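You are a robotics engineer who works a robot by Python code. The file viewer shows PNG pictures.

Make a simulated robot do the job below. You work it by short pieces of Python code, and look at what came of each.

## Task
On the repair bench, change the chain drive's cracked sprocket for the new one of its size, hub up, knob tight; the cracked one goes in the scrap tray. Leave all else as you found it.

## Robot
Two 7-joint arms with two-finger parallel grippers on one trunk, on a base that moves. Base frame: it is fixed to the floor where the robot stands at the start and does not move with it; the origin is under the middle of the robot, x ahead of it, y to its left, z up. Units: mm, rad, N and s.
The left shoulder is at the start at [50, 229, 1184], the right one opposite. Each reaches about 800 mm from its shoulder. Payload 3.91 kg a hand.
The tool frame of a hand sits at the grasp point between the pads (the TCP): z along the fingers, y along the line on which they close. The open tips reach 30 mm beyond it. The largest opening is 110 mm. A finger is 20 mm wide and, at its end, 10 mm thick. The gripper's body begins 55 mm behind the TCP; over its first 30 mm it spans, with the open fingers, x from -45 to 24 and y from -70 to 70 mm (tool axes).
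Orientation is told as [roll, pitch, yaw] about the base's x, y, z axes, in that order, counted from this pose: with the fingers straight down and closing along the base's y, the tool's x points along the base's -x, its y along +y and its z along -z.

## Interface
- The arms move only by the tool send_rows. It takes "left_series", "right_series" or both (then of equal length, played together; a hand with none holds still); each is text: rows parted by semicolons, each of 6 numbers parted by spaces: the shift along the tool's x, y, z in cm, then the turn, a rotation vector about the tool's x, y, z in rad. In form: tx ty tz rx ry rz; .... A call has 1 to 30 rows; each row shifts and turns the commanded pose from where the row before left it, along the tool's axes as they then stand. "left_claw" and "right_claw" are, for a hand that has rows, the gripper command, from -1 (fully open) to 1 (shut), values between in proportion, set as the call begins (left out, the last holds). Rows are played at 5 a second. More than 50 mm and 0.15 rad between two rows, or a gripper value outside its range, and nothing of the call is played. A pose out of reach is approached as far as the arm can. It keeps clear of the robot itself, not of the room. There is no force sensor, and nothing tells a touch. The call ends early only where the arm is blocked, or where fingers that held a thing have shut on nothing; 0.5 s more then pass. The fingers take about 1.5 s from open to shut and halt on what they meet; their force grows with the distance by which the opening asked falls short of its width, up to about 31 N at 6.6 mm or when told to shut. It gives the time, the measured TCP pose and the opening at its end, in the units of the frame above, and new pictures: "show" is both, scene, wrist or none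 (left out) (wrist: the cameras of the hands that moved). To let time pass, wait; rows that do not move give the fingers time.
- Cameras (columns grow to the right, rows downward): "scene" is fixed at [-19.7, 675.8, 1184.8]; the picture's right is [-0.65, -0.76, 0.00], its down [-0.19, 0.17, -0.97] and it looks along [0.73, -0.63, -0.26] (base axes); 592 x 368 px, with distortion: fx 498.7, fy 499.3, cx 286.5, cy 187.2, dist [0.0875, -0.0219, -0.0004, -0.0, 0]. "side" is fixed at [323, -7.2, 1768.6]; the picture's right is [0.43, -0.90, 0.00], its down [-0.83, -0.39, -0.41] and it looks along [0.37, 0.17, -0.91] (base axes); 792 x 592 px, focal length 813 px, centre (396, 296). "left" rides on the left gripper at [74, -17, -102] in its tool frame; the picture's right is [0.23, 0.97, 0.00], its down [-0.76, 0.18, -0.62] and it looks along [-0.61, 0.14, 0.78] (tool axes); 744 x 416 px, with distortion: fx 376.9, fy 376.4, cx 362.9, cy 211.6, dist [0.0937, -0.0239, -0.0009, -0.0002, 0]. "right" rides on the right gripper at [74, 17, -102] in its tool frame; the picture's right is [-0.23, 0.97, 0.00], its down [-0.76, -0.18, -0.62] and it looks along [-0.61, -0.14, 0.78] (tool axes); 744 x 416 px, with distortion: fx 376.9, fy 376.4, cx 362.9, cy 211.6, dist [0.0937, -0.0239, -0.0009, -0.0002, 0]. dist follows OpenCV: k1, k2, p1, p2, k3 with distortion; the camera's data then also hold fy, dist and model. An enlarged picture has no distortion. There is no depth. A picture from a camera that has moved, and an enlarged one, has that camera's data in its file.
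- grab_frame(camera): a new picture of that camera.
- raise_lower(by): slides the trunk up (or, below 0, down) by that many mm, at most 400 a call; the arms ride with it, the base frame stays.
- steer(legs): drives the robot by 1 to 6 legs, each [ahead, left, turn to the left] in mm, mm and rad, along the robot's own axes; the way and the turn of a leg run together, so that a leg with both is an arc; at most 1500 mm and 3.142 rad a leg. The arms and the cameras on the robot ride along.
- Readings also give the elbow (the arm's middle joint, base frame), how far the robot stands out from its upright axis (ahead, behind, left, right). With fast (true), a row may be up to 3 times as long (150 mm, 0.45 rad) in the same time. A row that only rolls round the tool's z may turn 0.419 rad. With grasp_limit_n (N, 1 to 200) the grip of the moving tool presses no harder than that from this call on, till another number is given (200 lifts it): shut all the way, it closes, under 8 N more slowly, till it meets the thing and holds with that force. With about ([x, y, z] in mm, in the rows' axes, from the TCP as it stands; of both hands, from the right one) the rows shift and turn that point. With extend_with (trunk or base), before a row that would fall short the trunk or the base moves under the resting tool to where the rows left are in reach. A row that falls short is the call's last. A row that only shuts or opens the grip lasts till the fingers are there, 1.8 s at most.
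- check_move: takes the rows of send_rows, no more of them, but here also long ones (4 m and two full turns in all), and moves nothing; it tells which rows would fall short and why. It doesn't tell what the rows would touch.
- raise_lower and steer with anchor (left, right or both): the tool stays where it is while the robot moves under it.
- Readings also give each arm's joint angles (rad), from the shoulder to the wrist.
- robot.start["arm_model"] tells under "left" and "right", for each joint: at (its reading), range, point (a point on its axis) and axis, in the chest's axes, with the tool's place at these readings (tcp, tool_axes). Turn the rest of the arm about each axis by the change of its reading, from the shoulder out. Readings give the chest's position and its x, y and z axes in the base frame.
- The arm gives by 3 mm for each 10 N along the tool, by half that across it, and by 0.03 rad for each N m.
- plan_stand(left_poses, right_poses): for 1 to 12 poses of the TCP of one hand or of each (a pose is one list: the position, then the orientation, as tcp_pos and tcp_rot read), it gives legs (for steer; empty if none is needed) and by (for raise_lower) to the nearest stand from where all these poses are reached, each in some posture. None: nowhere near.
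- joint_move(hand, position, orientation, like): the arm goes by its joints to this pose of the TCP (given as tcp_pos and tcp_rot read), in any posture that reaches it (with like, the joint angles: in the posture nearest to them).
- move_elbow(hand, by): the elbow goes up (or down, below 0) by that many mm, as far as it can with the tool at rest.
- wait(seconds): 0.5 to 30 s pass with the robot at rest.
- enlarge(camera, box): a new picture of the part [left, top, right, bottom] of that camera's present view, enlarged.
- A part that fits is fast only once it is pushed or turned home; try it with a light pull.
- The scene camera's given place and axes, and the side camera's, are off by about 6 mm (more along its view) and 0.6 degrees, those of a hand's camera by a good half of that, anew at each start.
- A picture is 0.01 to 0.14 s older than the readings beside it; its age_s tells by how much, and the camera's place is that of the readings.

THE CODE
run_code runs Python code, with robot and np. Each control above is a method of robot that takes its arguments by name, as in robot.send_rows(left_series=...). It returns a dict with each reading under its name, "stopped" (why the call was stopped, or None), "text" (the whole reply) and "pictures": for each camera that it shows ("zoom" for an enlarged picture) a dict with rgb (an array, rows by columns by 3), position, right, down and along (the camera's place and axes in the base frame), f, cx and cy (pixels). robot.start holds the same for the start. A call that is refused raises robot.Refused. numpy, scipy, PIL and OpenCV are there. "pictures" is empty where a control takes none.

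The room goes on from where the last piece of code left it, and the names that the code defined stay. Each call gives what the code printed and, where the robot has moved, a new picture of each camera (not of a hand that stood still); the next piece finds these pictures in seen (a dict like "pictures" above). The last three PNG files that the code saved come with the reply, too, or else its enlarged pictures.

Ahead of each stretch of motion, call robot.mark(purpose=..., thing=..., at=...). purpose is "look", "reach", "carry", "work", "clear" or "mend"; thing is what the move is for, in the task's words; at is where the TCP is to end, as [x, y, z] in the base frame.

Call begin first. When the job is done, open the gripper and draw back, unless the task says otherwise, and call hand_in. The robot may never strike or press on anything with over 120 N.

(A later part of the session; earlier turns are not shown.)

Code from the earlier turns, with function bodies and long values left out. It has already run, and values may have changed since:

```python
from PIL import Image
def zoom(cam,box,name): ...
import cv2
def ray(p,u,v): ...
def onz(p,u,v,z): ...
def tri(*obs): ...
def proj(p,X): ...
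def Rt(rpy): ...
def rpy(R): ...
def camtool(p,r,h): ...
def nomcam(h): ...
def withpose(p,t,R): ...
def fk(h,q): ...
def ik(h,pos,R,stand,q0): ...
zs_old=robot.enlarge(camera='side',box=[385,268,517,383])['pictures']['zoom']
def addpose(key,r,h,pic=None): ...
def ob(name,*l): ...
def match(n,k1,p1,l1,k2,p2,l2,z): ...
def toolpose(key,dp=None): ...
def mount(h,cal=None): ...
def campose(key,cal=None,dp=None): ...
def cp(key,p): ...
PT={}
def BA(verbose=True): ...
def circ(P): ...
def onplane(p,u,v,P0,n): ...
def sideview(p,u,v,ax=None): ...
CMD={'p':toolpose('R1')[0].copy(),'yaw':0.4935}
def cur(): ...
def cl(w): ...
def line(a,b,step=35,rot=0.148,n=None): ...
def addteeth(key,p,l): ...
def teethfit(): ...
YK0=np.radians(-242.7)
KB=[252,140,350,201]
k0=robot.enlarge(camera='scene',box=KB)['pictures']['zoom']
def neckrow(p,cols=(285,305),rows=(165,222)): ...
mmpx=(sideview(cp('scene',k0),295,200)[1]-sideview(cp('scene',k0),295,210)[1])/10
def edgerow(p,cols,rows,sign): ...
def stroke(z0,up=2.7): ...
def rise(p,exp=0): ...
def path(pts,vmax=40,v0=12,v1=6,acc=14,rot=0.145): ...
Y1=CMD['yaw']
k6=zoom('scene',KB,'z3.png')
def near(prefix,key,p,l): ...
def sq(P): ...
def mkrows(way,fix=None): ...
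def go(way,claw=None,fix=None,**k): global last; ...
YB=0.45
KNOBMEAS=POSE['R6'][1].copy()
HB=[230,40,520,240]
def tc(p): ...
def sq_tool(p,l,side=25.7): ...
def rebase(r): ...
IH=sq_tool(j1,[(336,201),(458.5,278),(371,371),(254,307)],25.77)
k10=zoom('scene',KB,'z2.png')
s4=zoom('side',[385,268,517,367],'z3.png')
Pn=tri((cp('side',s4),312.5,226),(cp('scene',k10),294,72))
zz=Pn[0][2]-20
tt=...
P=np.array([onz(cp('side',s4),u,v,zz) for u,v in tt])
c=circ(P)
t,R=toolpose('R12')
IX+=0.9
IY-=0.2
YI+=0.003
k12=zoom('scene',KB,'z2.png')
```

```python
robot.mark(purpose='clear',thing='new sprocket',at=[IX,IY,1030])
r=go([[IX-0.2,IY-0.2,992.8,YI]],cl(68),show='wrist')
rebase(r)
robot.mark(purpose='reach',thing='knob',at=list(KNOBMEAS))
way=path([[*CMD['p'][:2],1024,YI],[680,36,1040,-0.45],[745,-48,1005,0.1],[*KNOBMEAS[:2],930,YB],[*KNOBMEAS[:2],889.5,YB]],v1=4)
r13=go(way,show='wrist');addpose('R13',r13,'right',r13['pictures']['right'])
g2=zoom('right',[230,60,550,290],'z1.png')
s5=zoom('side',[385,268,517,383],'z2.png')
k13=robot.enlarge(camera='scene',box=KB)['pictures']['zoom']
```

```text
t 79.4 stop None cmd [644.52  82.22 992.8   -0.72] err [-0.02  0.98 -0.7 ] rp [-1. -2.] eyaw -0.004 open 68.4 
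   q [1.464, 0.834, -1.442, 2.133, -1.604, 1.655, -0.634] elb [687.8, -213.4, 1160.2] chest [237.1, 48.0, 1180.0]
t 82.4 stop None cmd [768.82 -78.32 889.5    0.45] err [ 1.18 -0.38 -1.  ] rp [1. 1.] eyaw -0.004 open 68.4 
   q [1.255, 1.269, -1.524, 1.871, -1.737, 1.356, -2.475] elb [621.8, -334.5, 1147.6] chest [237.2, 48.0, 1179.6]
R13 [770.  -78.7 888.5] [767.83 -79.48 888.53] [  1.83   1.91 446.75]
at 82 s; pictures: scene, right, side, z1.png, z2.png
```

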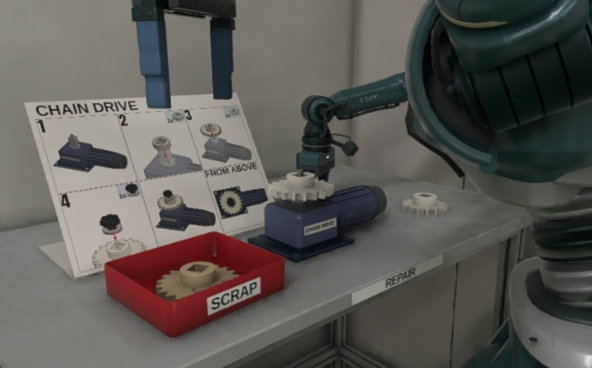

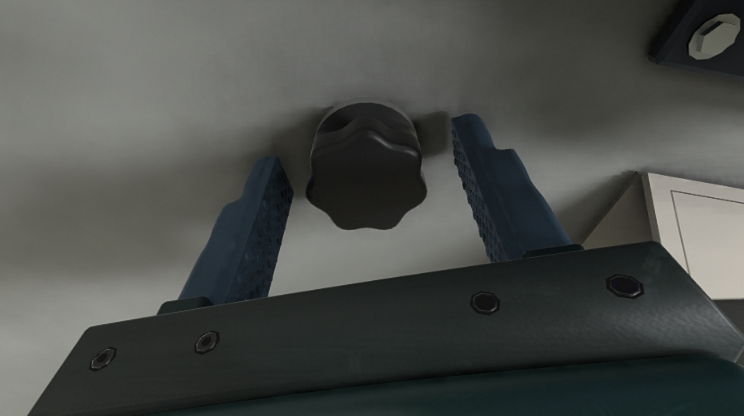

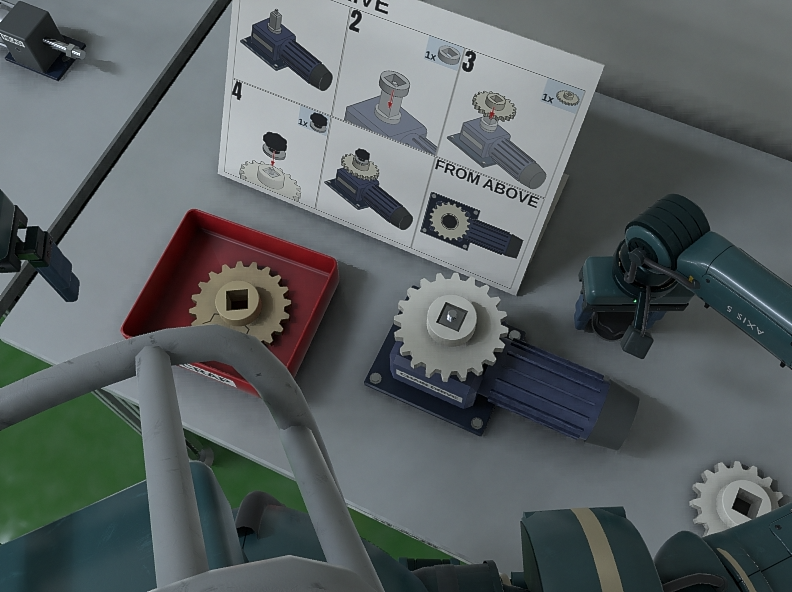

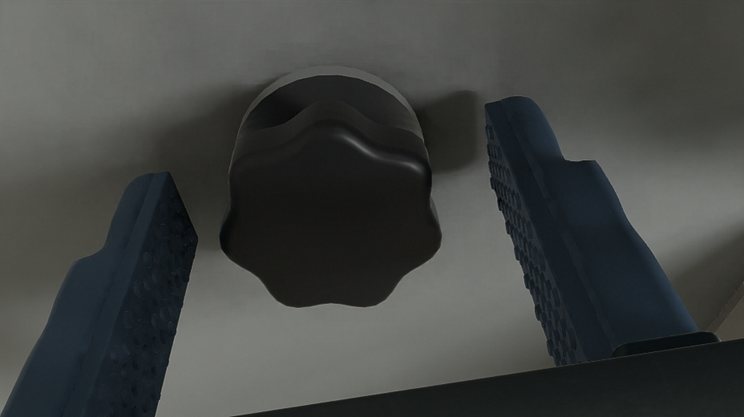

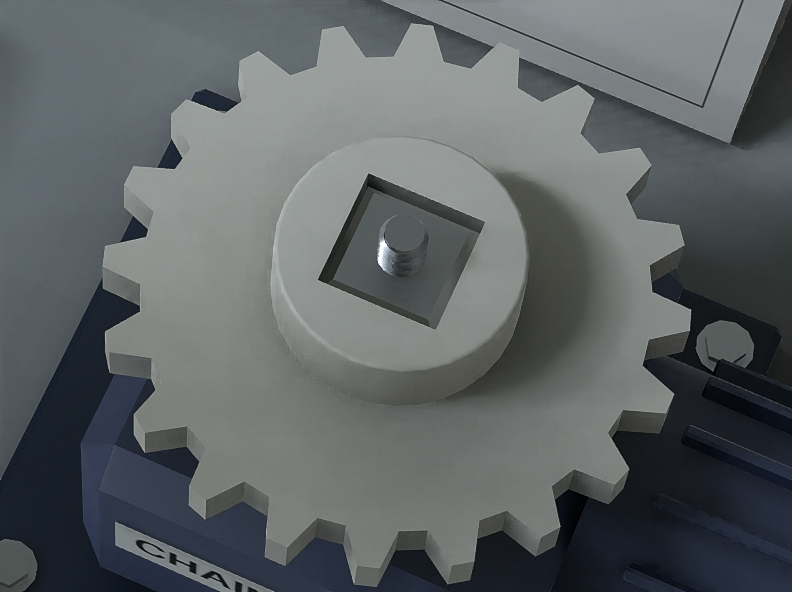

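```python
r=go([cur()],1.0,show='wrist');rebase(r)
assert 41<r['right_opening']<45
KX,KY=643.6,82.6
robot.mark(purpose='carry',thing='knob',at=[KX,KY,1027])
way=path([[*CMD['p'][:2],915,YB],[762,-70,975,YB+.03],[715,-12,1042,0.72],[660,61,1052,1.06],[KX,KY,1043,Y1],[KX,KY,1034,Y1]],v0=8,v1=3)
r14=go(way,show='wrist');addpose('R14',r14,'right',r14['pictures']['right'])
g3=zoom('right',[230,60,550,290],'z1.png')
k14=zoom('scene',KB,'z2.png')
s6=zoom('side',[385,268,517,383],'z3.png')
```

```text
t 83.6 stop None cmd [768.82 -78.32 889.5    0.45] err [ 1.08 -0.48 -0.8 ] rp [-5. -1.] eyaw -0.003 open 42.4 
   q [1.255, 1.267, -1.522, 1.874, -1.744, 1.36, -2.47] elb [621.8, -334.5, 1147.6] chest [237.2, 48.0, 1179.6]
t 86.6 stop None cmd [ 643.6    82.6  1034.      1.15] err [0.7 1.2 2.1] rp [-3. -3.] eyaw 0.000 open 42.4 
   q [1.541, 0.824, -1.372, 2.126, -1.499, 1.733, -2.491] elb [688.9, -210.6, 1179.4] chest [237.2, 48.0, 1179.5]
R14 [ 644.3   83.8 1036.1] [ 642.03   83.   1035.73] [  -3.06   -2.44 1150.06]
at 87 s; pictures: scene, right, side, z1.png, z2.png, z3.png
```

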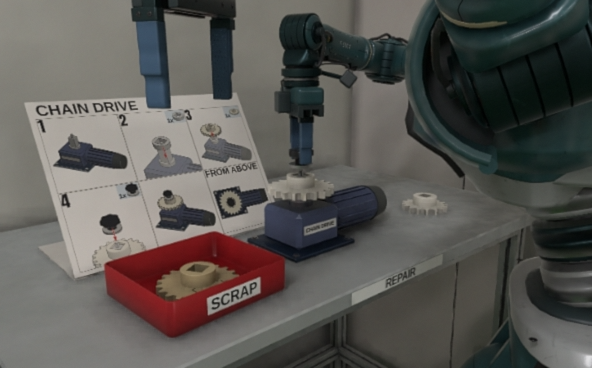

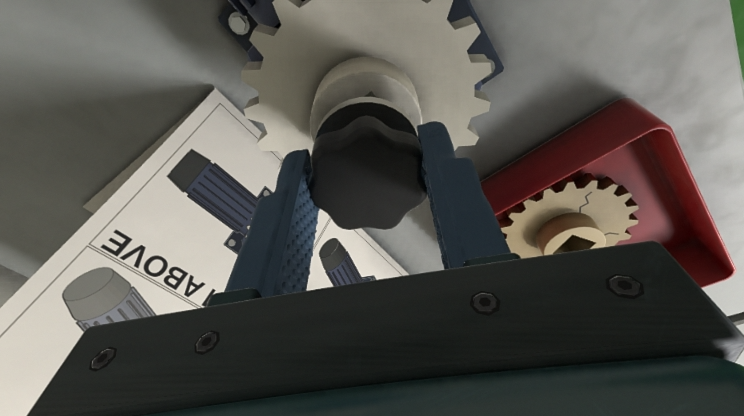

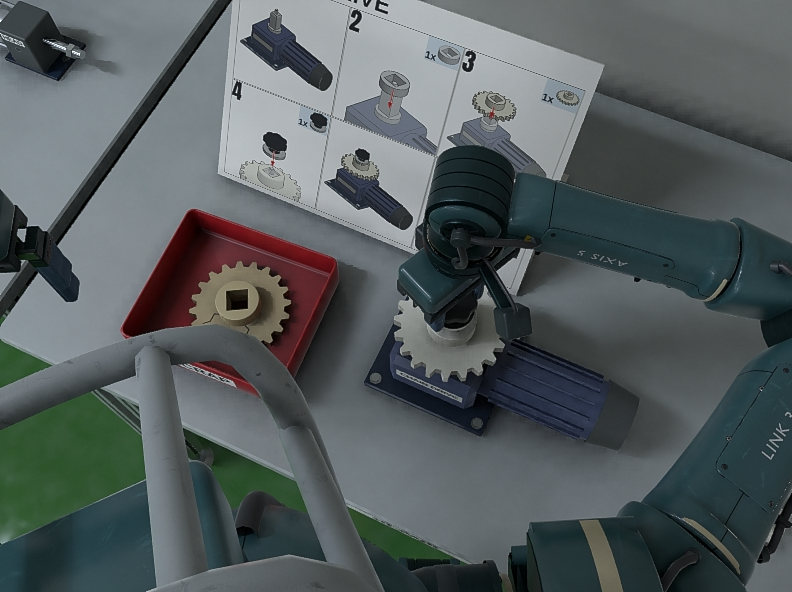

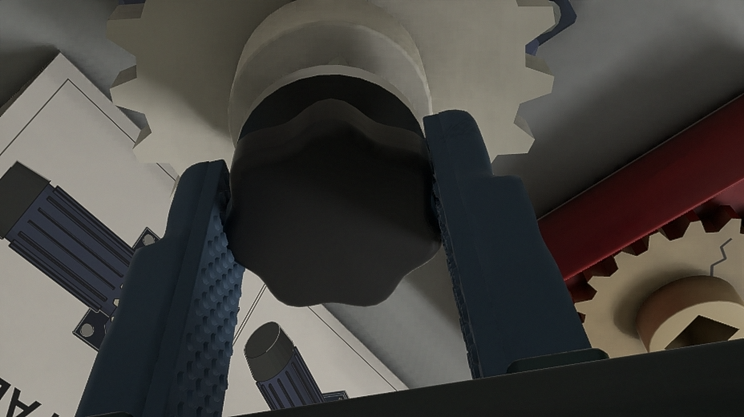

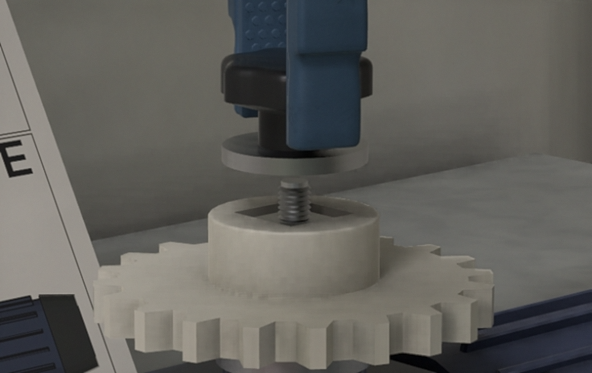

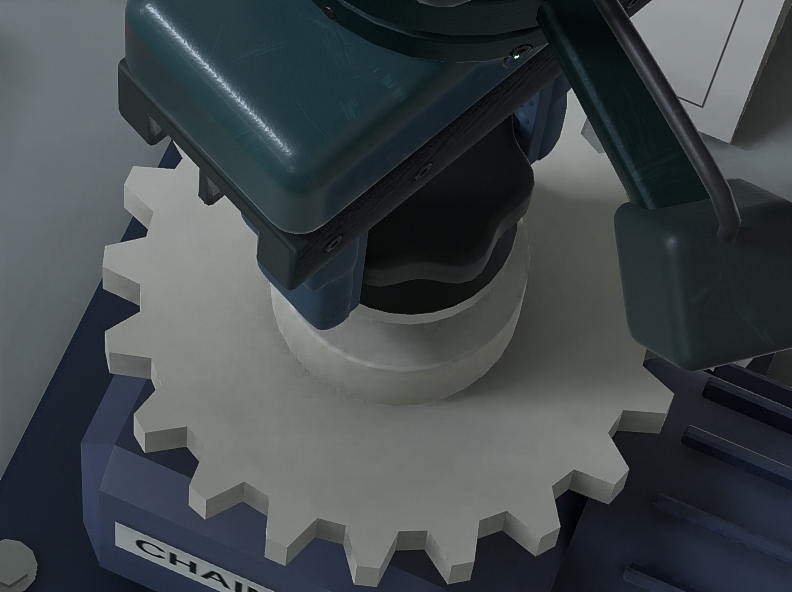

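```python
def flrise(p,exp):
    m=int(229.5-exp/mmpx);return (229.5-edgerow(p,(300,312),(m-6,m+6),-1))*mmpx
hh=rise(k14,16.5);print(hh)
def overlay(key,p,curves,name,crop=None,sc=2):
    im=cv2.resize(p['rgb'],None,fx=sc,fy=sc,interpolation=cv2.INTER_CUBIC)
    im=(255*(im/255.)**0.7).astype(np.uint8)
    for C in curves:
        for u,v in proj(cp(key,p),C): cv2.circle(im,(int(round((u+.5)*sc-.5)),int(round((v+.5)*sc-.5))),1,(255,0,0),-1)
    if crop: im=im[crop[1]*sc:crop[3]*sc,crop[0]*sc:crop[2]*sc]
    Image.fromarray(im).save(name)
def ring(c,r,z,n=60): a=np.linspace(0,2*np.pi,n);return np.c_[c[0]+r*np.cos(a),c[1]+r*np.sin(a),np.full(n,z)]
A0=[643.55,82.8]
overlay('side',s6,[ring(A0,22,979.4+5+hh)],'z1.png',(280,150,560,400),3)
overlay('side',zs_old,[ring(A0,22,979.4+5)],'z2.png',(280,150,560,400),3)
```

```text
16.84969921657355
at 87 s; pictures: z1.png, z2.png
```

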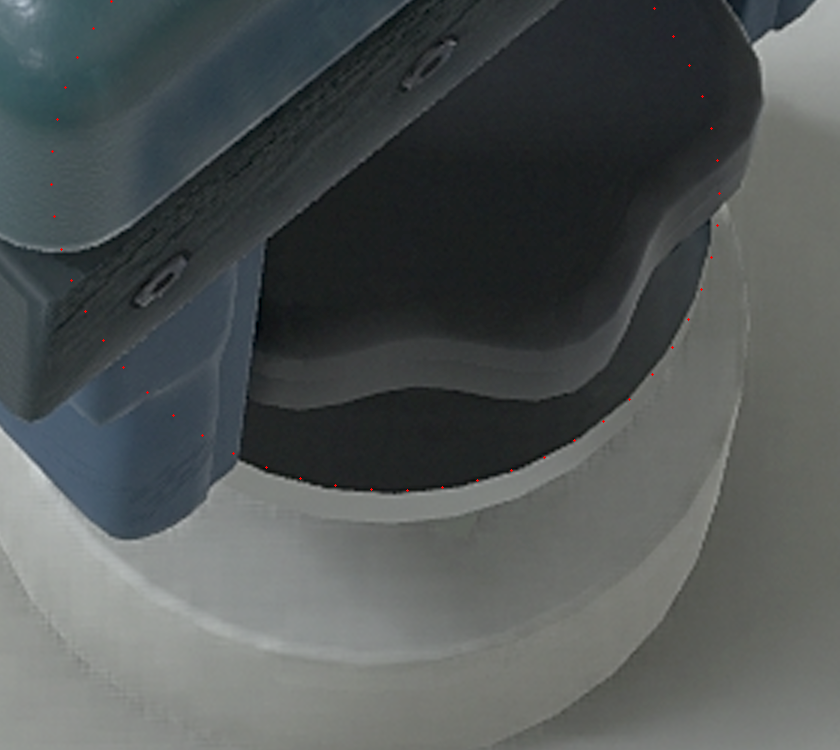

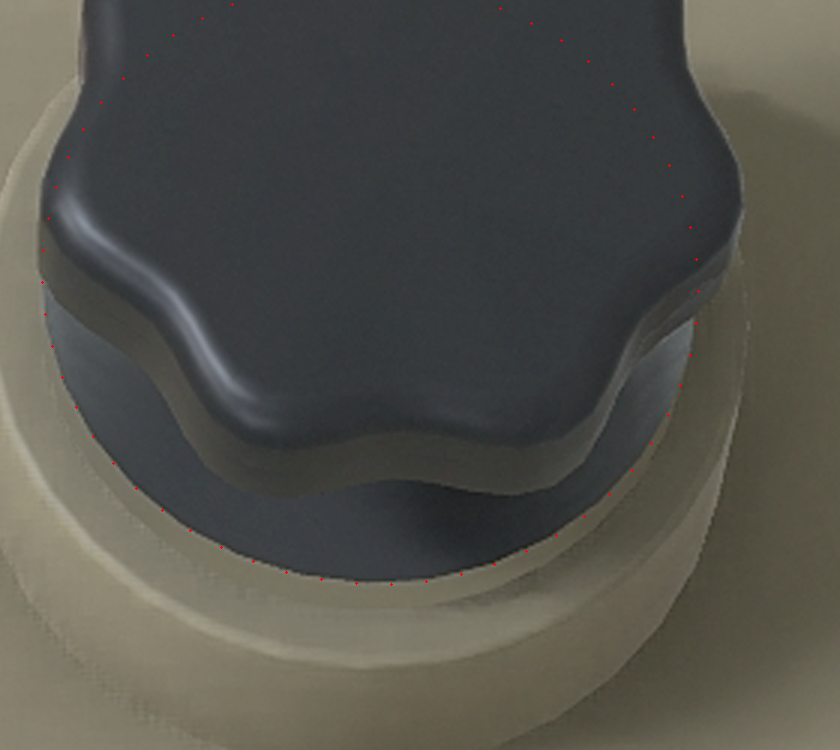

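```python
KX+=0.3
r=go([[KX,KY,z,Y1] for z in(1030,1027,1024.5,1023,1021.7)],show='wrist')
k15=zoom('scene',KB,'z1.png');hh=rise(k15,6);print(hh)
g4=zoom('right',[230,60,550,290],'z2.png')
```

```text
t 87.8 stop None cmd [ 643.9    82.6  1021.7     1.15] err [-1.5  0.1  4.8] rp [-5. -3.] eyaw 0.000 open 42.4 
   q [1.518, 0.826, -1.384, 2.129, -1.527, 1.717, -2.492] elb [688.3, -209.1, 1170.6] chest [236.9, 48.0, 1179.6]
6.1903285812221265
at 88 s; pictures: scene, right, side, z1.png, z2.png
```

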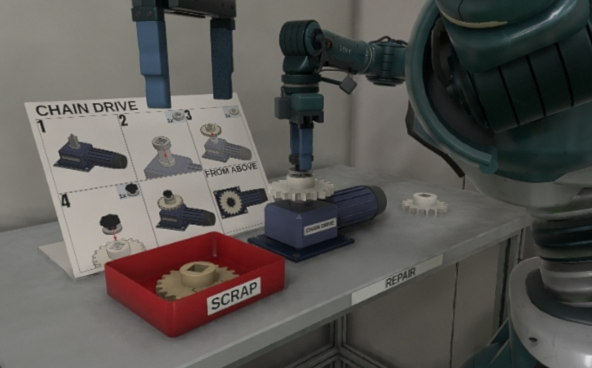

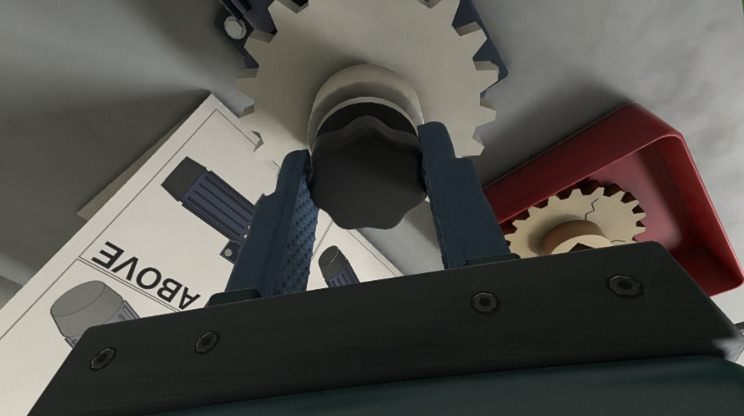

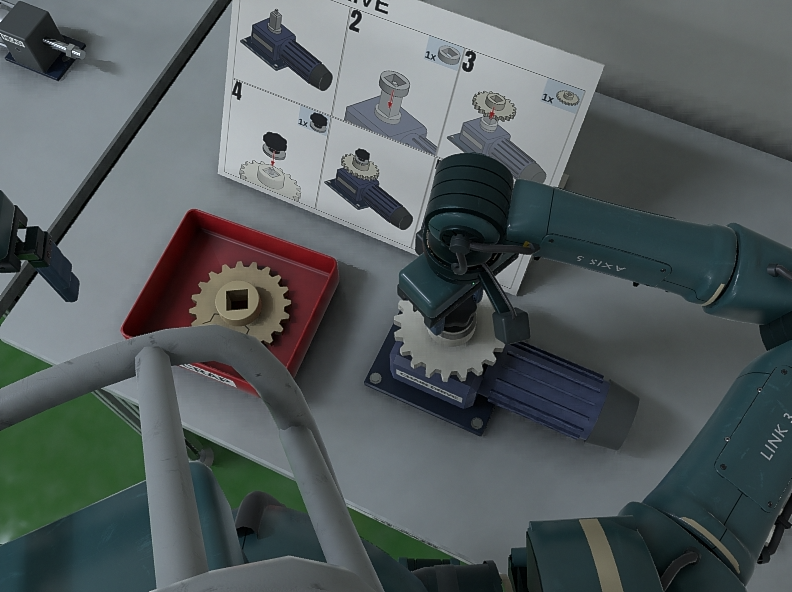

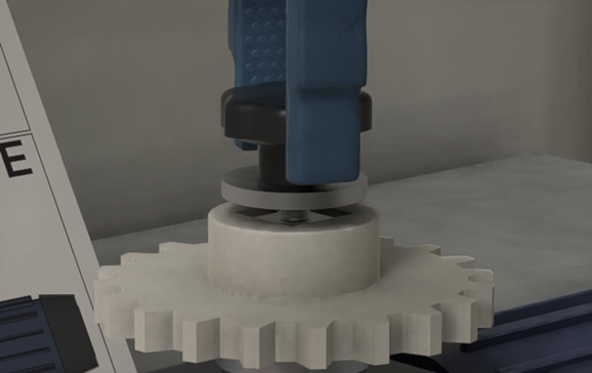

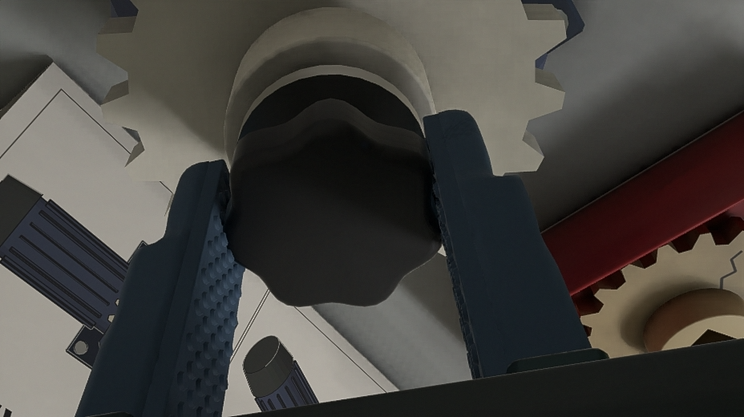

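```python
robot.mark(purpose='work',thing='knob',at=[KX,KY,1020])
w=line(cur(),[KX,KY,1021.5,Y1-0.6],n=3);w+=line(w[-1],[KX,KY,1020.7,YK0],rot=0.35)
r=go(w,show='wrist')
k16=zoom('scene',KB,'z1.png');h2_=rise(k16,hh-1.3);print(h2_,h2_-hh);hh=h2_
g5=zoom('right',[230,60,550,290],'z2.png')
```

```text
t 91.7 stop None cmd [ 643.9    82.6  1020.7    -4.24] err [-0.5  0.1  4.5] rp [-3.  5.] eyaw 0.003 open 42.4 
   q [1.562, 0.829, -1.442, 2.129, -1.515, 1.682, 2.889] elb [689.1, -212.7, 1175.6] chest [236.9, 47.8, 1180.3]
4.874783442449957 -1.315545138772169
at 92 s; pictures: scene, right, side, z1.png, z2.png
```

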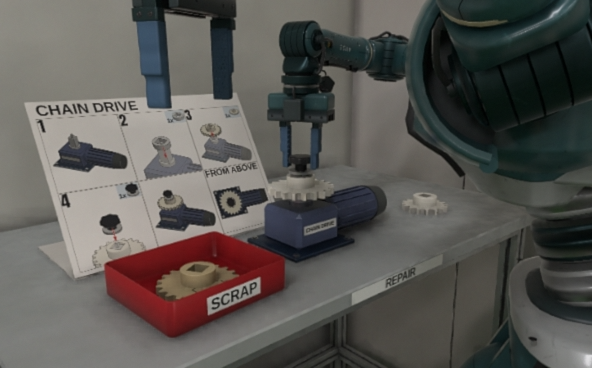

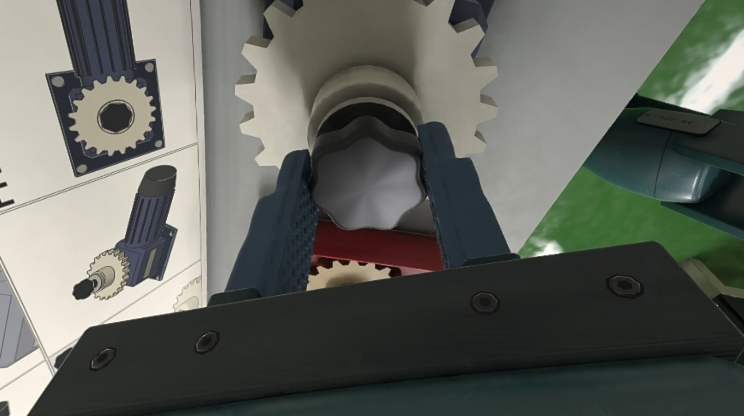

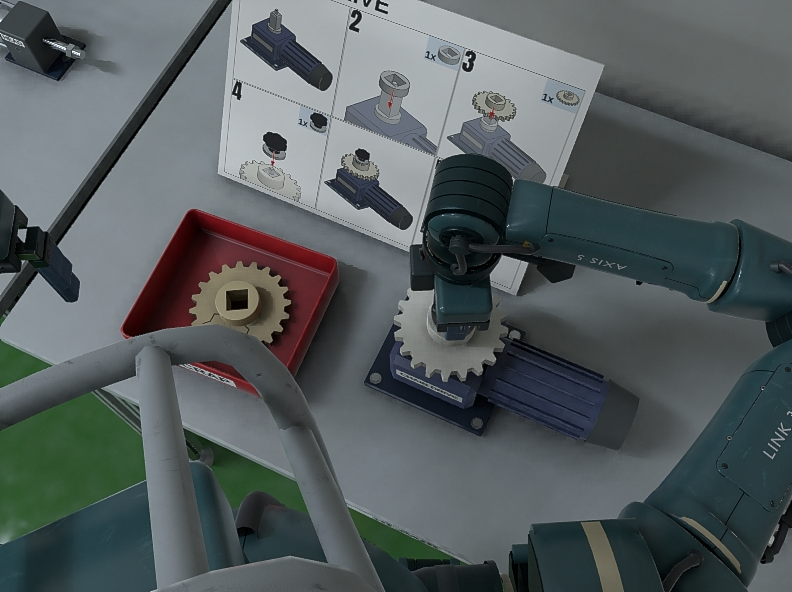

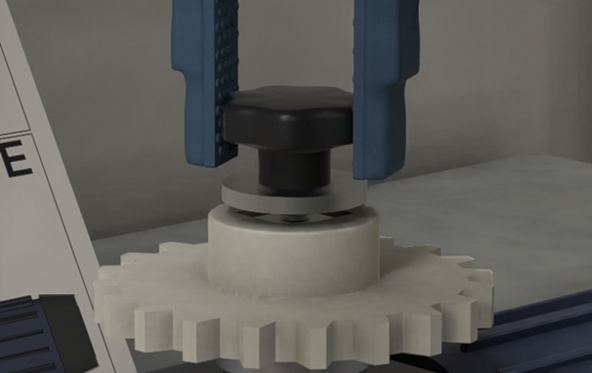

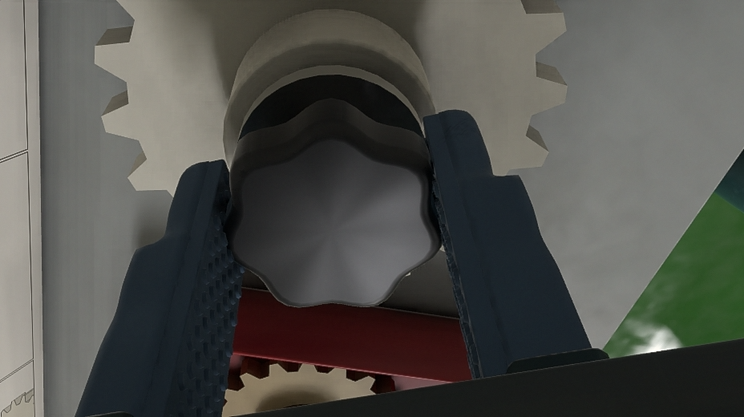

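```python
def regrip(hh):
    r=go([cur()],cl(56));CMD['p'][2]=r['right_tcp_pos'][2]
    go(line(cur(),[KX,KY,1020+hh,Y1],rot=0.415))
    return go([cur()],1.0)
for i in range(3):
    regrip(hh)
    r=go(line(cur(),[KX,KY,1020+hh-1.3,YK0],rot=0.39),show='wrist')
    k16=zoom('scene',KB,'z1.png');h2_=rise(k16,hh-1.3);d=h2_-hh;print('rise',h2_,d);hh=h2_
    if abs(d+1.32)>0.2: break
g5=zoom('right',[230,60,550,290],'z2.png')
```

```text
t 92.3 stop None cmd [ 643.9    82.6  1020.7    -4.24] err [-1.4  1.5  0.9] rp [-4.  4.] eyaw -0.002 open 56.1 
   q [1.555, 0.831, -1.445, 2.133, -1.524, 1.677, 2.896] elb [688.7, -210.5, 1180.1] chest [237.0, 48.0, 1180.2]
t 95.3 stop None cmd [ 643.9    82.6  1024.87    1.15] err [-0.4  -0.3   0.83] rp [-1. -3.] eyaw 0.001 open 56.1 
   q [1.503, 0.824, -1.363, 2.128, -1.531, 1.728, -2.496] elb [691.7, -207.9, 1167.3] chest [238.4, 49.0, 1179.0]
t 96.4 stop None cmd [ 643.9    82.6  1024.87    1.15] err [-0.4  -0.3   0.73] rp [-1. -3.] eyaw 0.001 open 42.7 
   q [1.503, 0.826, -1.363, 2.128, -1.529, 1.726, -2.494] elb [691.1, -210.8, 1167.1] chest [238.3, 49.0, 1179.0]
t 99.7 stop None cmd [ 643.9    82.6  1023.57   -4.24] err [-1.1   1.6   1.13] rp [-4.  1.] eyaw -0.009 open 42.7 
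   q [1.569, 0.833, -1.456, 2.129, -1.511, 1.669, 2.896] elb [689.5, -213.8, 1183.1] chest [237.8, 49.5, 1182.2]
rise 3.590201817523441 -1.2845816249265165
t 100.2 stop None cmd [ 643.9    82.6  1023.57   -4.24] err [1.8  0.7  0.73] rp [0. 0.] eyaw -0.000 open 56.2 
   q [1.569, 0.836, -1.456, 2.128, -1.511, 1.669, 2.887] elb [689.5, -213.8, 1183.1] chest [238.1, 49.2, 1182.2]
t 103.3 stop None cmd [ 643.9    82.6  1023.59    1.15] err [-0.4   0.1  -1.19] rp [-2. -3.] eyaw -0.002 open 56.2 
   q [1.527, 0.829, -1.391, 2.129, -1.52, 1.71, -2.494] elb [687.0, -213.5, 1168.4] chest [238.5, 49.1, 1175.6]
t 104.3 stop None cmd [ 643.9    82.6  1023.59    1.15] err [-0.3   0.   -1.19] rp [-8. -2.] eyaw -0.002 open 42.3 
   q [1.529, 0.826, -1.393, 2.129, -1.522, 1.714, -2.491] elb [692.1, -212.7, 1167.6] chest [238.4, 49.1, 1175.5]
t 107.5 stop None cmd [ 643.9    82.6  1022.29   -4.24] err [ 0.7   0.   -2.09] rp [-4.  3.] eyaw -0.001 open 42.3 
   q [1.557, 0.833, -1.449, 2.133, -1.524, 1.672, 2.892] elb [690.9, -212.7, 1180.0] chest [237.3, 49.9, 1181.4]
rise 2.2327565349572636 -1.3574452825661774
t 108.1 stop None cmd [ 643.9    82.6  1022.29   -4.24] err [ 0.7   0.   -2.09] rp [-4.  3.] eyaw -0.001 open 56.5 
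   q [1.557, 0.833, -1.449, 2.133, -1.524, 1.672, 2.892] elb [690.9, -212.7, 1180.0] chest [237.2, 49.9, 1181.4]
t 111.2 stop None cmd [ 643.9    82.6  1022.23    1.15] err [-0.8   0.    2.27] rp [-2.  1.] eyaw 0.004 open 56.5 
   q [1.52, 0.827, -1.377, 2.128, -1.518, 1.723, -2.499] elb [689.0, -210.4, 1170.4] chest [238.6, 49.3, 1176.5]
t 112.2 stop None cmd [ 643.9    82.6  1022.23    1.15] err [-1.1   0.1   2.17] rp [-2. -1.] eyaw 0.003 open 42.6 
   q [1.52, 0.827, -1.375, 2.128, -1.518, 1.723, -2.498] elb [689.0, -210.4, 1170.4] chest [238.6, 49.2, 1176.5]
t 115.4 stop None cmd [ 643.9    82.6  1020.93   -4.24] err [ 0.6  -0.4   2.97] rp [-3. -1.] eyaw -0.002 open 42.6 
   q [1.574, 0.836, -1.464, 2.131, -1.511, 1.662, 2.887] elb [689.0, -213.5, 1188.6] chest [237.3, 49.6, 1180.4]
rise 0.9006234223784453 -1.3321331125788183
at 115 s; pictures: scene, side, z1.png, z2.png
```

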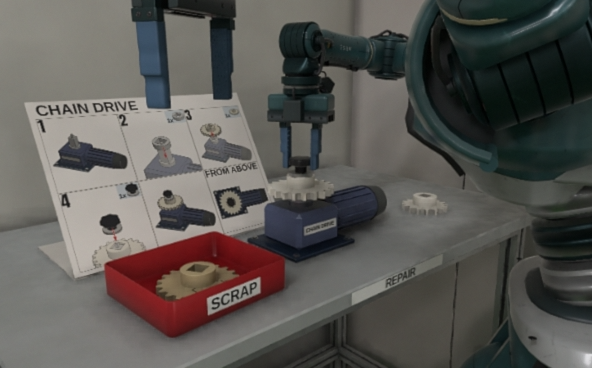

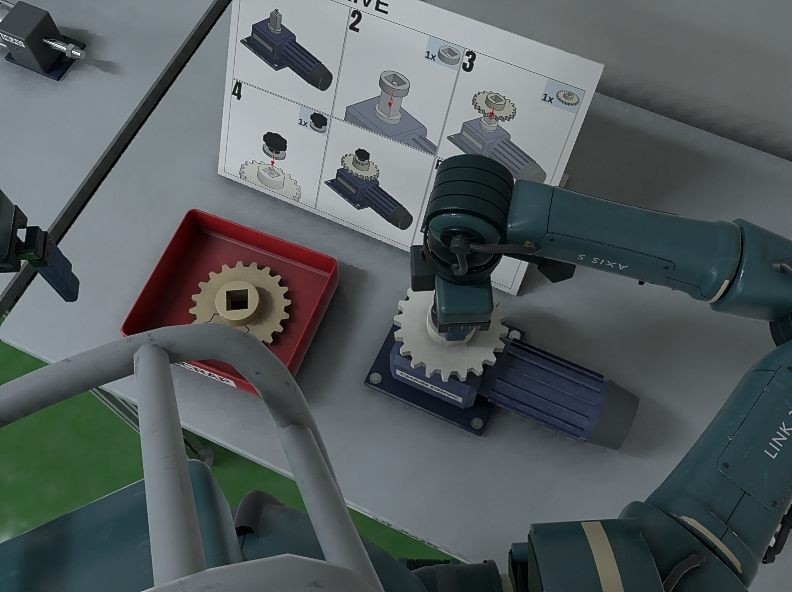

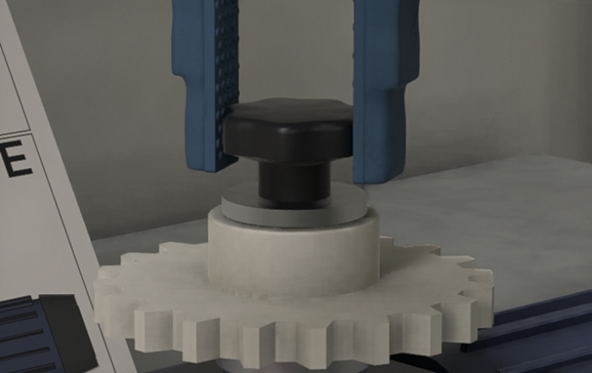

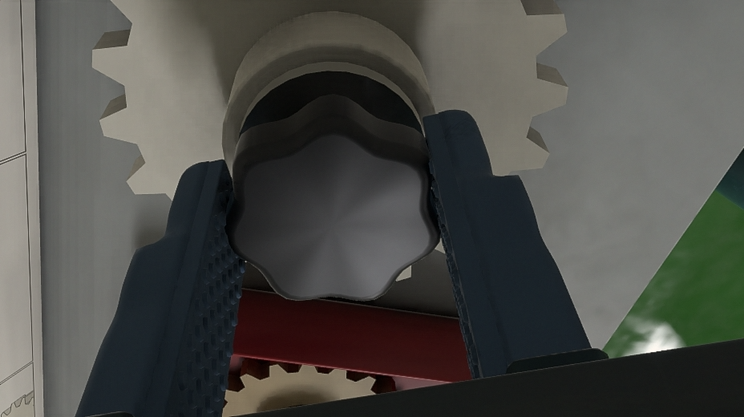

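```python
regrip(hh)
g6=zoom('right',[230,60,550,290],'z1.png')
w=line(cur(),[KX,KY,1020.1,Y1-3.2],rot=0.39);w+=line(w[-1],[KX,KY,1020,Y1-3.75],rot=0.1)
r=go(w,show='wrist')
g7=zoom('right',[230,60,550,290],'z2.png')
k17=zoom('scene',KB,'z3.png');print(rise(k17,0))
```

```text
t 116.0 stop None cmd [ 643.9    82.6  1020.93   -4.24] err [-0.1  -0.5   2.67] rp [-2.  1.] eyaw -0.004 open 56.4 
   q [1.574, 0.838, -1.463, 2.133, -1.511, 1.663, 2.892] elb [688.0, -213.2, 1183.1] chest [237.3, 49.4, 1180.3]
t 119.1 stop None cmd [ 643.9    82.6  1020.9     1.15] err [ 0.1 -0.2 -1.2] rp [-1. -1.] eyaw 0.003 open 56.4 
   q [1.517, 0.827, -1.396, 2.131, -1.532, 1.705, -2.499] elb [688.8, -209.6, 1169.4] chest [238.5, 48.7, 1178.3]
t 120.1 stop None cmd [ 643.9    82.6  1020.9     1.15] err [ 0.3 -0.2 -1.3] rp [-3.  0.] eyaw 0.003 open 42.4 
   q [1.517, 0.827, -1.396, 2.131, -1.532, 1.707, -2.498] elb [688.8, -209.6, 1169.4] chest [238.5, 48.7, 1178.3]
t 123.5 stop None cmd [ 643.9   82.6 1020.    -2.6] err [ 0.8 -0.6 -2.1] rp [-3. -3.] eyaw 0.015 open 42.4 
   q [1.555, 0.834, -1.44, 2.128, -1.515, 1.676, 1.237] elb [690.1, -212.5, 1177.0] chest [238.7, 48.6, 1177.8]
0.01575296445264072
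at 123 s; pictures: scene, right, side, z1.png, z2.png, z3.png
```

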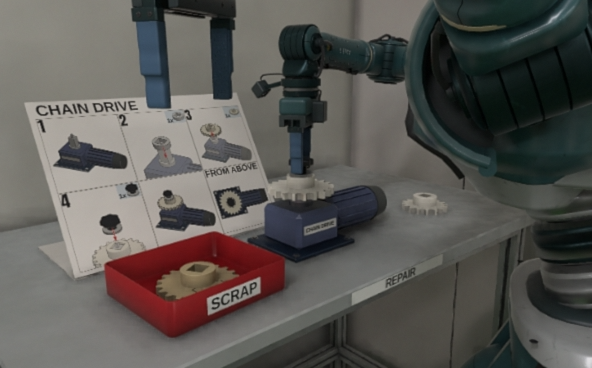

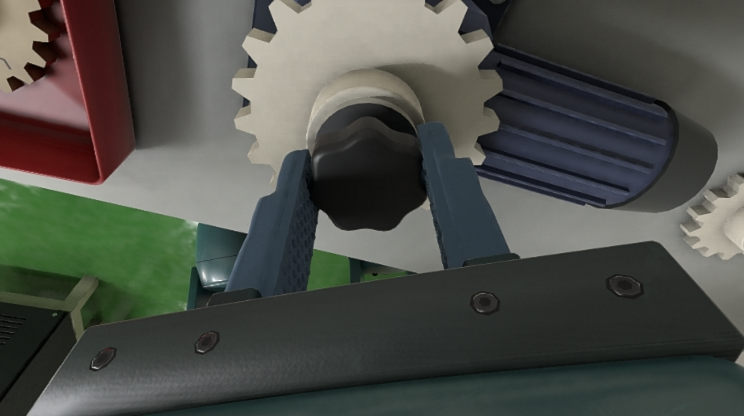

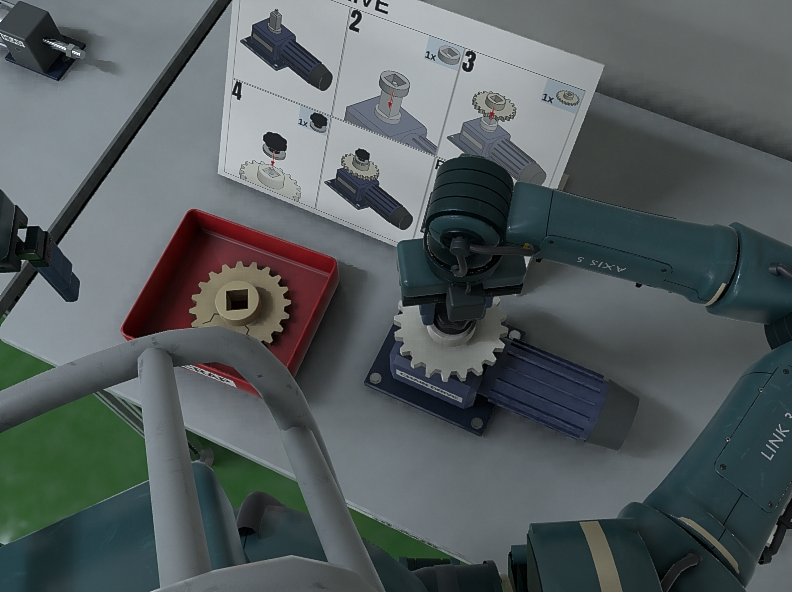

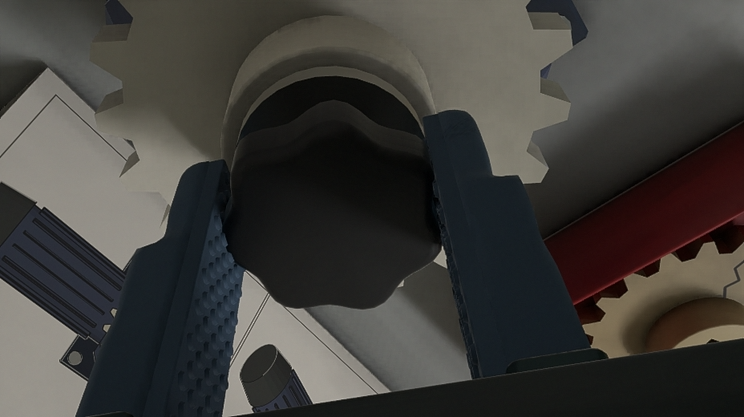

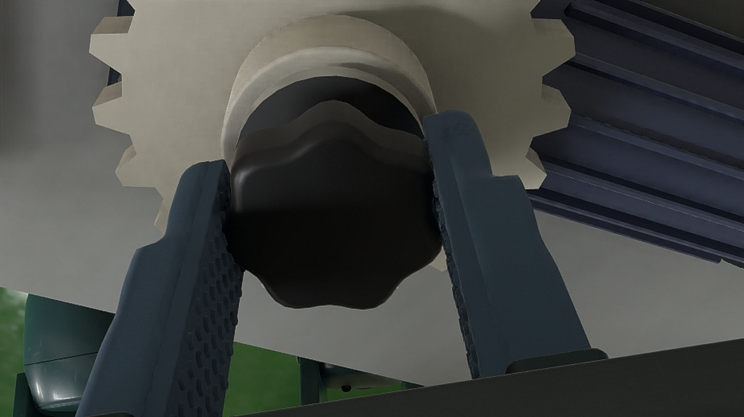

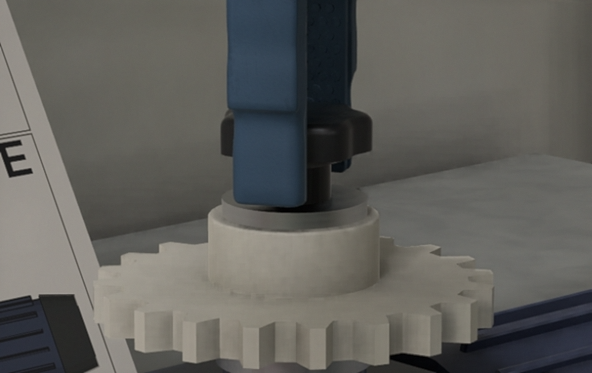

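```python
r=go(line(cur(),[KX,KY,1020,Y1-3.90],n=3),show='wrist')
g8=zoom('right',[230,60,550,290],'z1.png')
k18=zoom('scene',KB,'z2.png');print(rise(k18,0))
Image.fromarray(np.dstack([g7['rgb'][...,1],g8['rgb'][...,1],g8['rgb'][...,1]])).save('z3.png')
```

```text
t 124.3 stop None cmd [ 643.9    82.6  1020.     -2.75] err [ 0.7 -0.7 -2.1] rp [0. 3.] eyaw 0.029 open 42.4 
   q [1.553, 0.833, -1.44, 2.131, -1.52, 1.677, 1.374] elb [690.1, -212.5, 1177.0] chest [238.7, 48.6, 1177.8]
-0.004310955528799401
at 124 s; pictures: scene, right, side, z1.png, z2.png, z3.png
```

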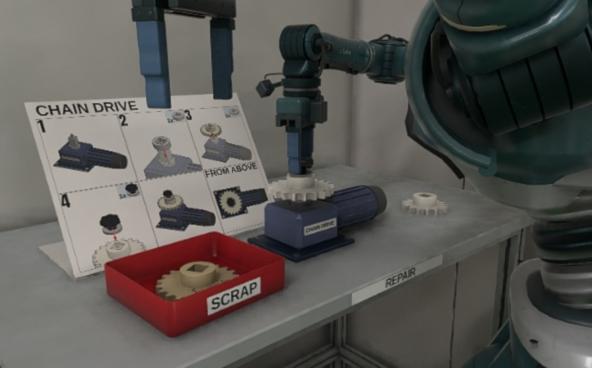

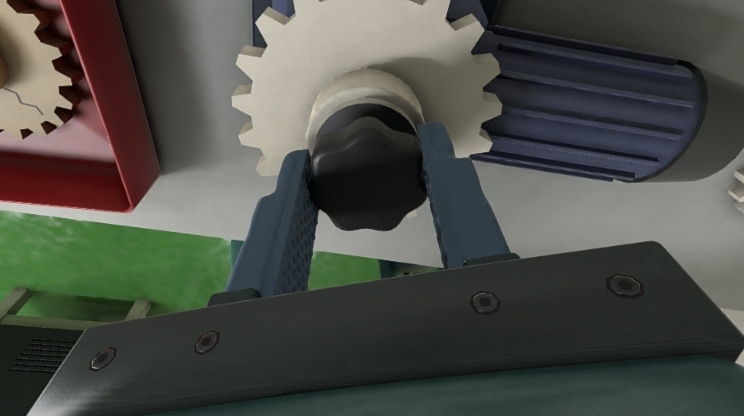

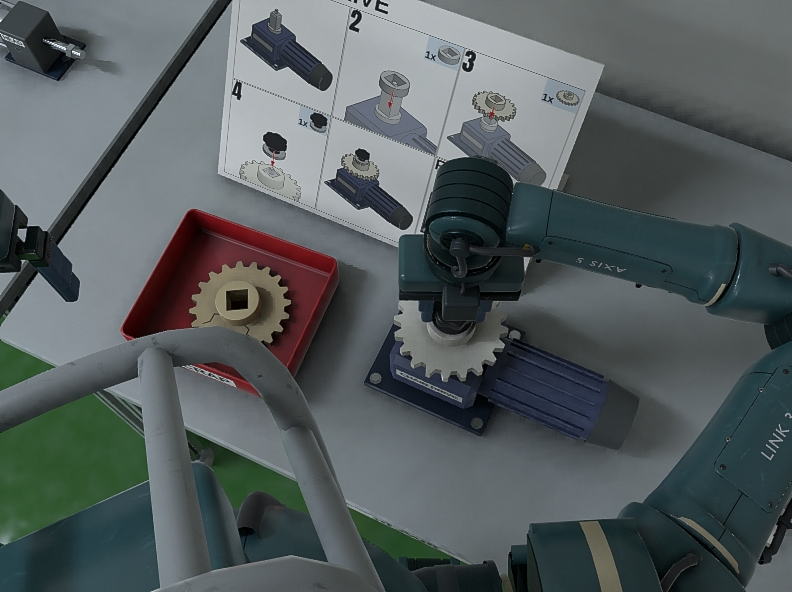

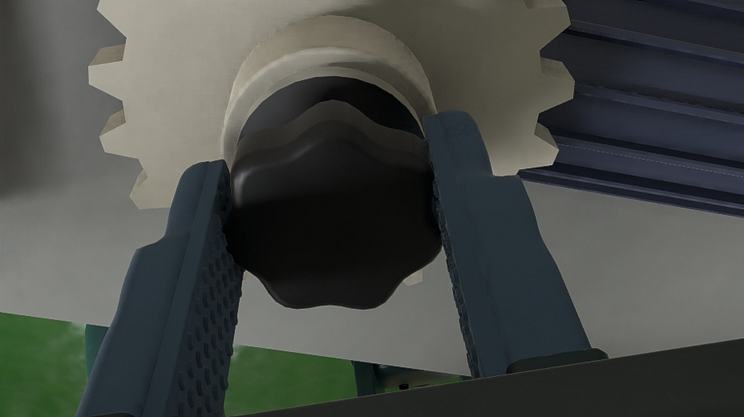

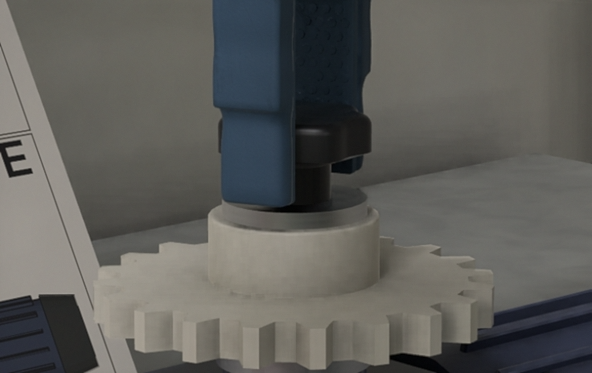

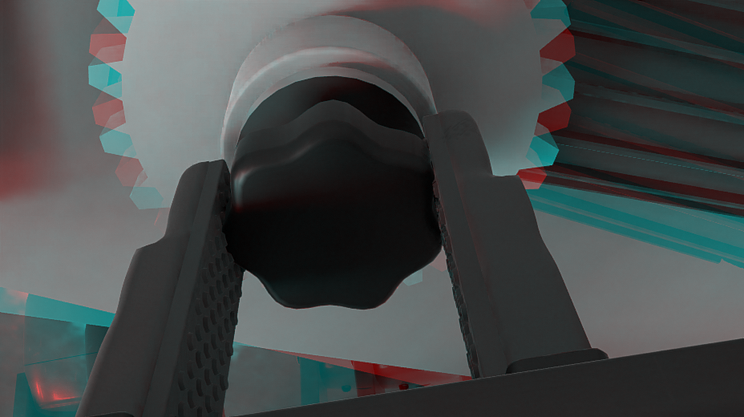

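```python
r=go(line(cur(),[KX,KY,1020,Y1-4.02],n=3),show='wrist')
g9=zoom('right',[230,60,550,290],'z1.png')
k19=zoom('scene',KB,'z2.png');print(rise(k19,0))
Image.fromarray((255*(np.dstack([g8['rgb'][...,1],g9['rgb'][...,1],g9['rgb'][...,1]])/255.)**0.6).astype(np.uint8)).save('z3.png')
```

```text
t 125.2 stop None cmd [ 643.9    82.6  1020.     -2.87] err [-0.6 -0.9 -0.3] rp [1. 5.] eyaw 0.029 open 42.5 
   q [1.553, 0.833, -1.44, 2.133, -1.522, 1.677, 1.497] elb [690.1, -212.5, 1177.0] chest [238.6, 48.7, 1177.8]
-0.006825154554495955
at 125 s; pictures: scene, right, side, z1.png, z2.png, z3.png
```

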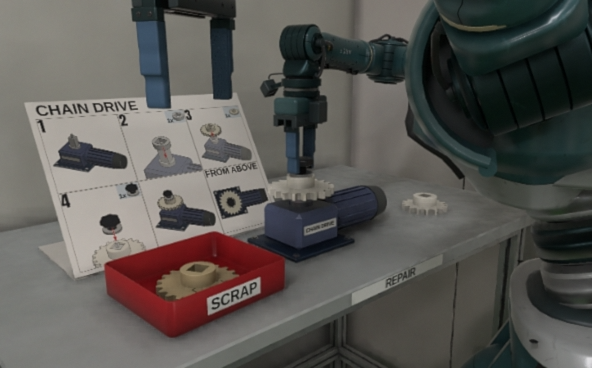

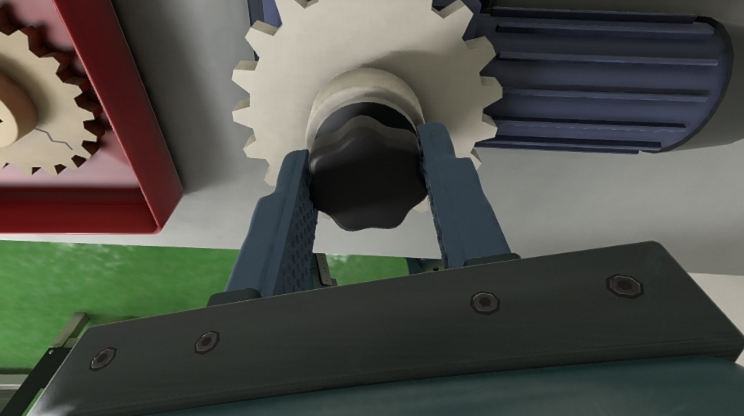

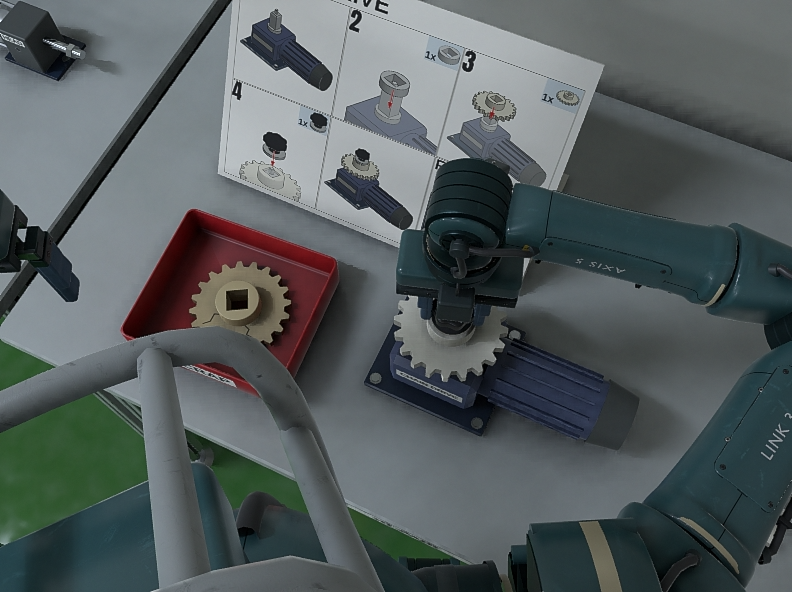

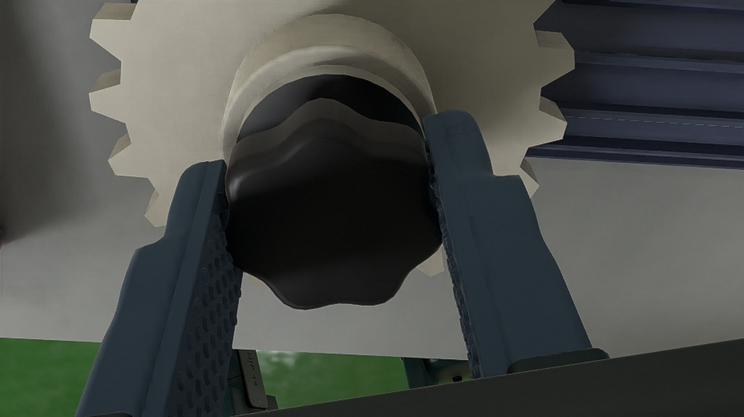

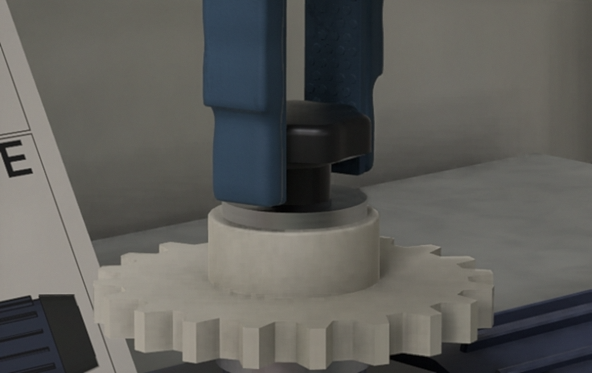

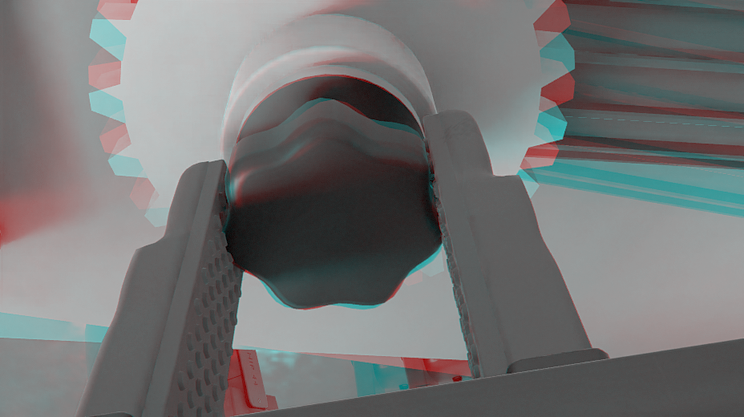

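```python
YE=CMD['yaw']
r=go([[KX,KY,1021.5,YE+0.01],[KX,KY,1023,YE+0.02]])
k20=robot.enlarge(camera='scene',box=KB)['pictures']['zoom'];hp=rise(k20,0);print('rise under pull',hp)
assert abs(hp)<0.25
robot.mark(purpose='clear',thing='knob',at=[650,20,1140])
go([cur()],-1.0)
r=go(path([[KX,KY,1060,CMD['yaw']],[650,20,1140,CMD['yaw']]]))
k21=zoom('scene',[245,145,360,220],'z1.png')
s7=zoom('side',[360,255,560,445],'z2.png')
k22=robot.enlarge(camera='scene',box=KB)['pictures']['zoom'];print(rise(k22,0))
Image.fromarray(np.hstack([k0['rgb'][:,:296],k22['rgb'][:,296:]])).save('z3.png')
```

```text
t 125.7 stop None cmd [ 643.9    82.6  1023.     -2.85] err [-0.6 -0.9 -3.3] rp [1. 3.] eyaw 0.007 open 42.5 
   q [1.553, 0.833, -1.438, 2.135, -1.52, 1.679, 1.499] elb [690.1, -212.5, 1177.0] chest [238.2, 49.6, 1178.1]
rise under pull -0.004758152038225666
t 126.9 stop None cmd [ 643.9    82.6  1023.     -2.85] err [ 0.6  0.6 -1.1] rp [1. 3.] eyaw -0.002 open 109.8 
   q [1.559, 0.833, -1.435, 2.128, -1.513, 1.684, 1.501] elb [690.7, -212.7, 1176.4] chest [237.8, 49.6, 1178.3]
t 128.7 stop None cmd [ 650.     20.   1140.     -2.85] err [ 0.  -0.1 -0.5] rp [1. 5.] eyaw 0.002 open 109.8 
   q [1.819, 0.997, -1.332, 2.124, -1.211, 1.871, 1.4] elb [663.3, -265.7, 1231.1] chest [236.6, 47.9, 1184.3]
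-0.013937522637438568
at 129 s; pictures: scene, right, side, z1.png, z2.png, z3.png
```

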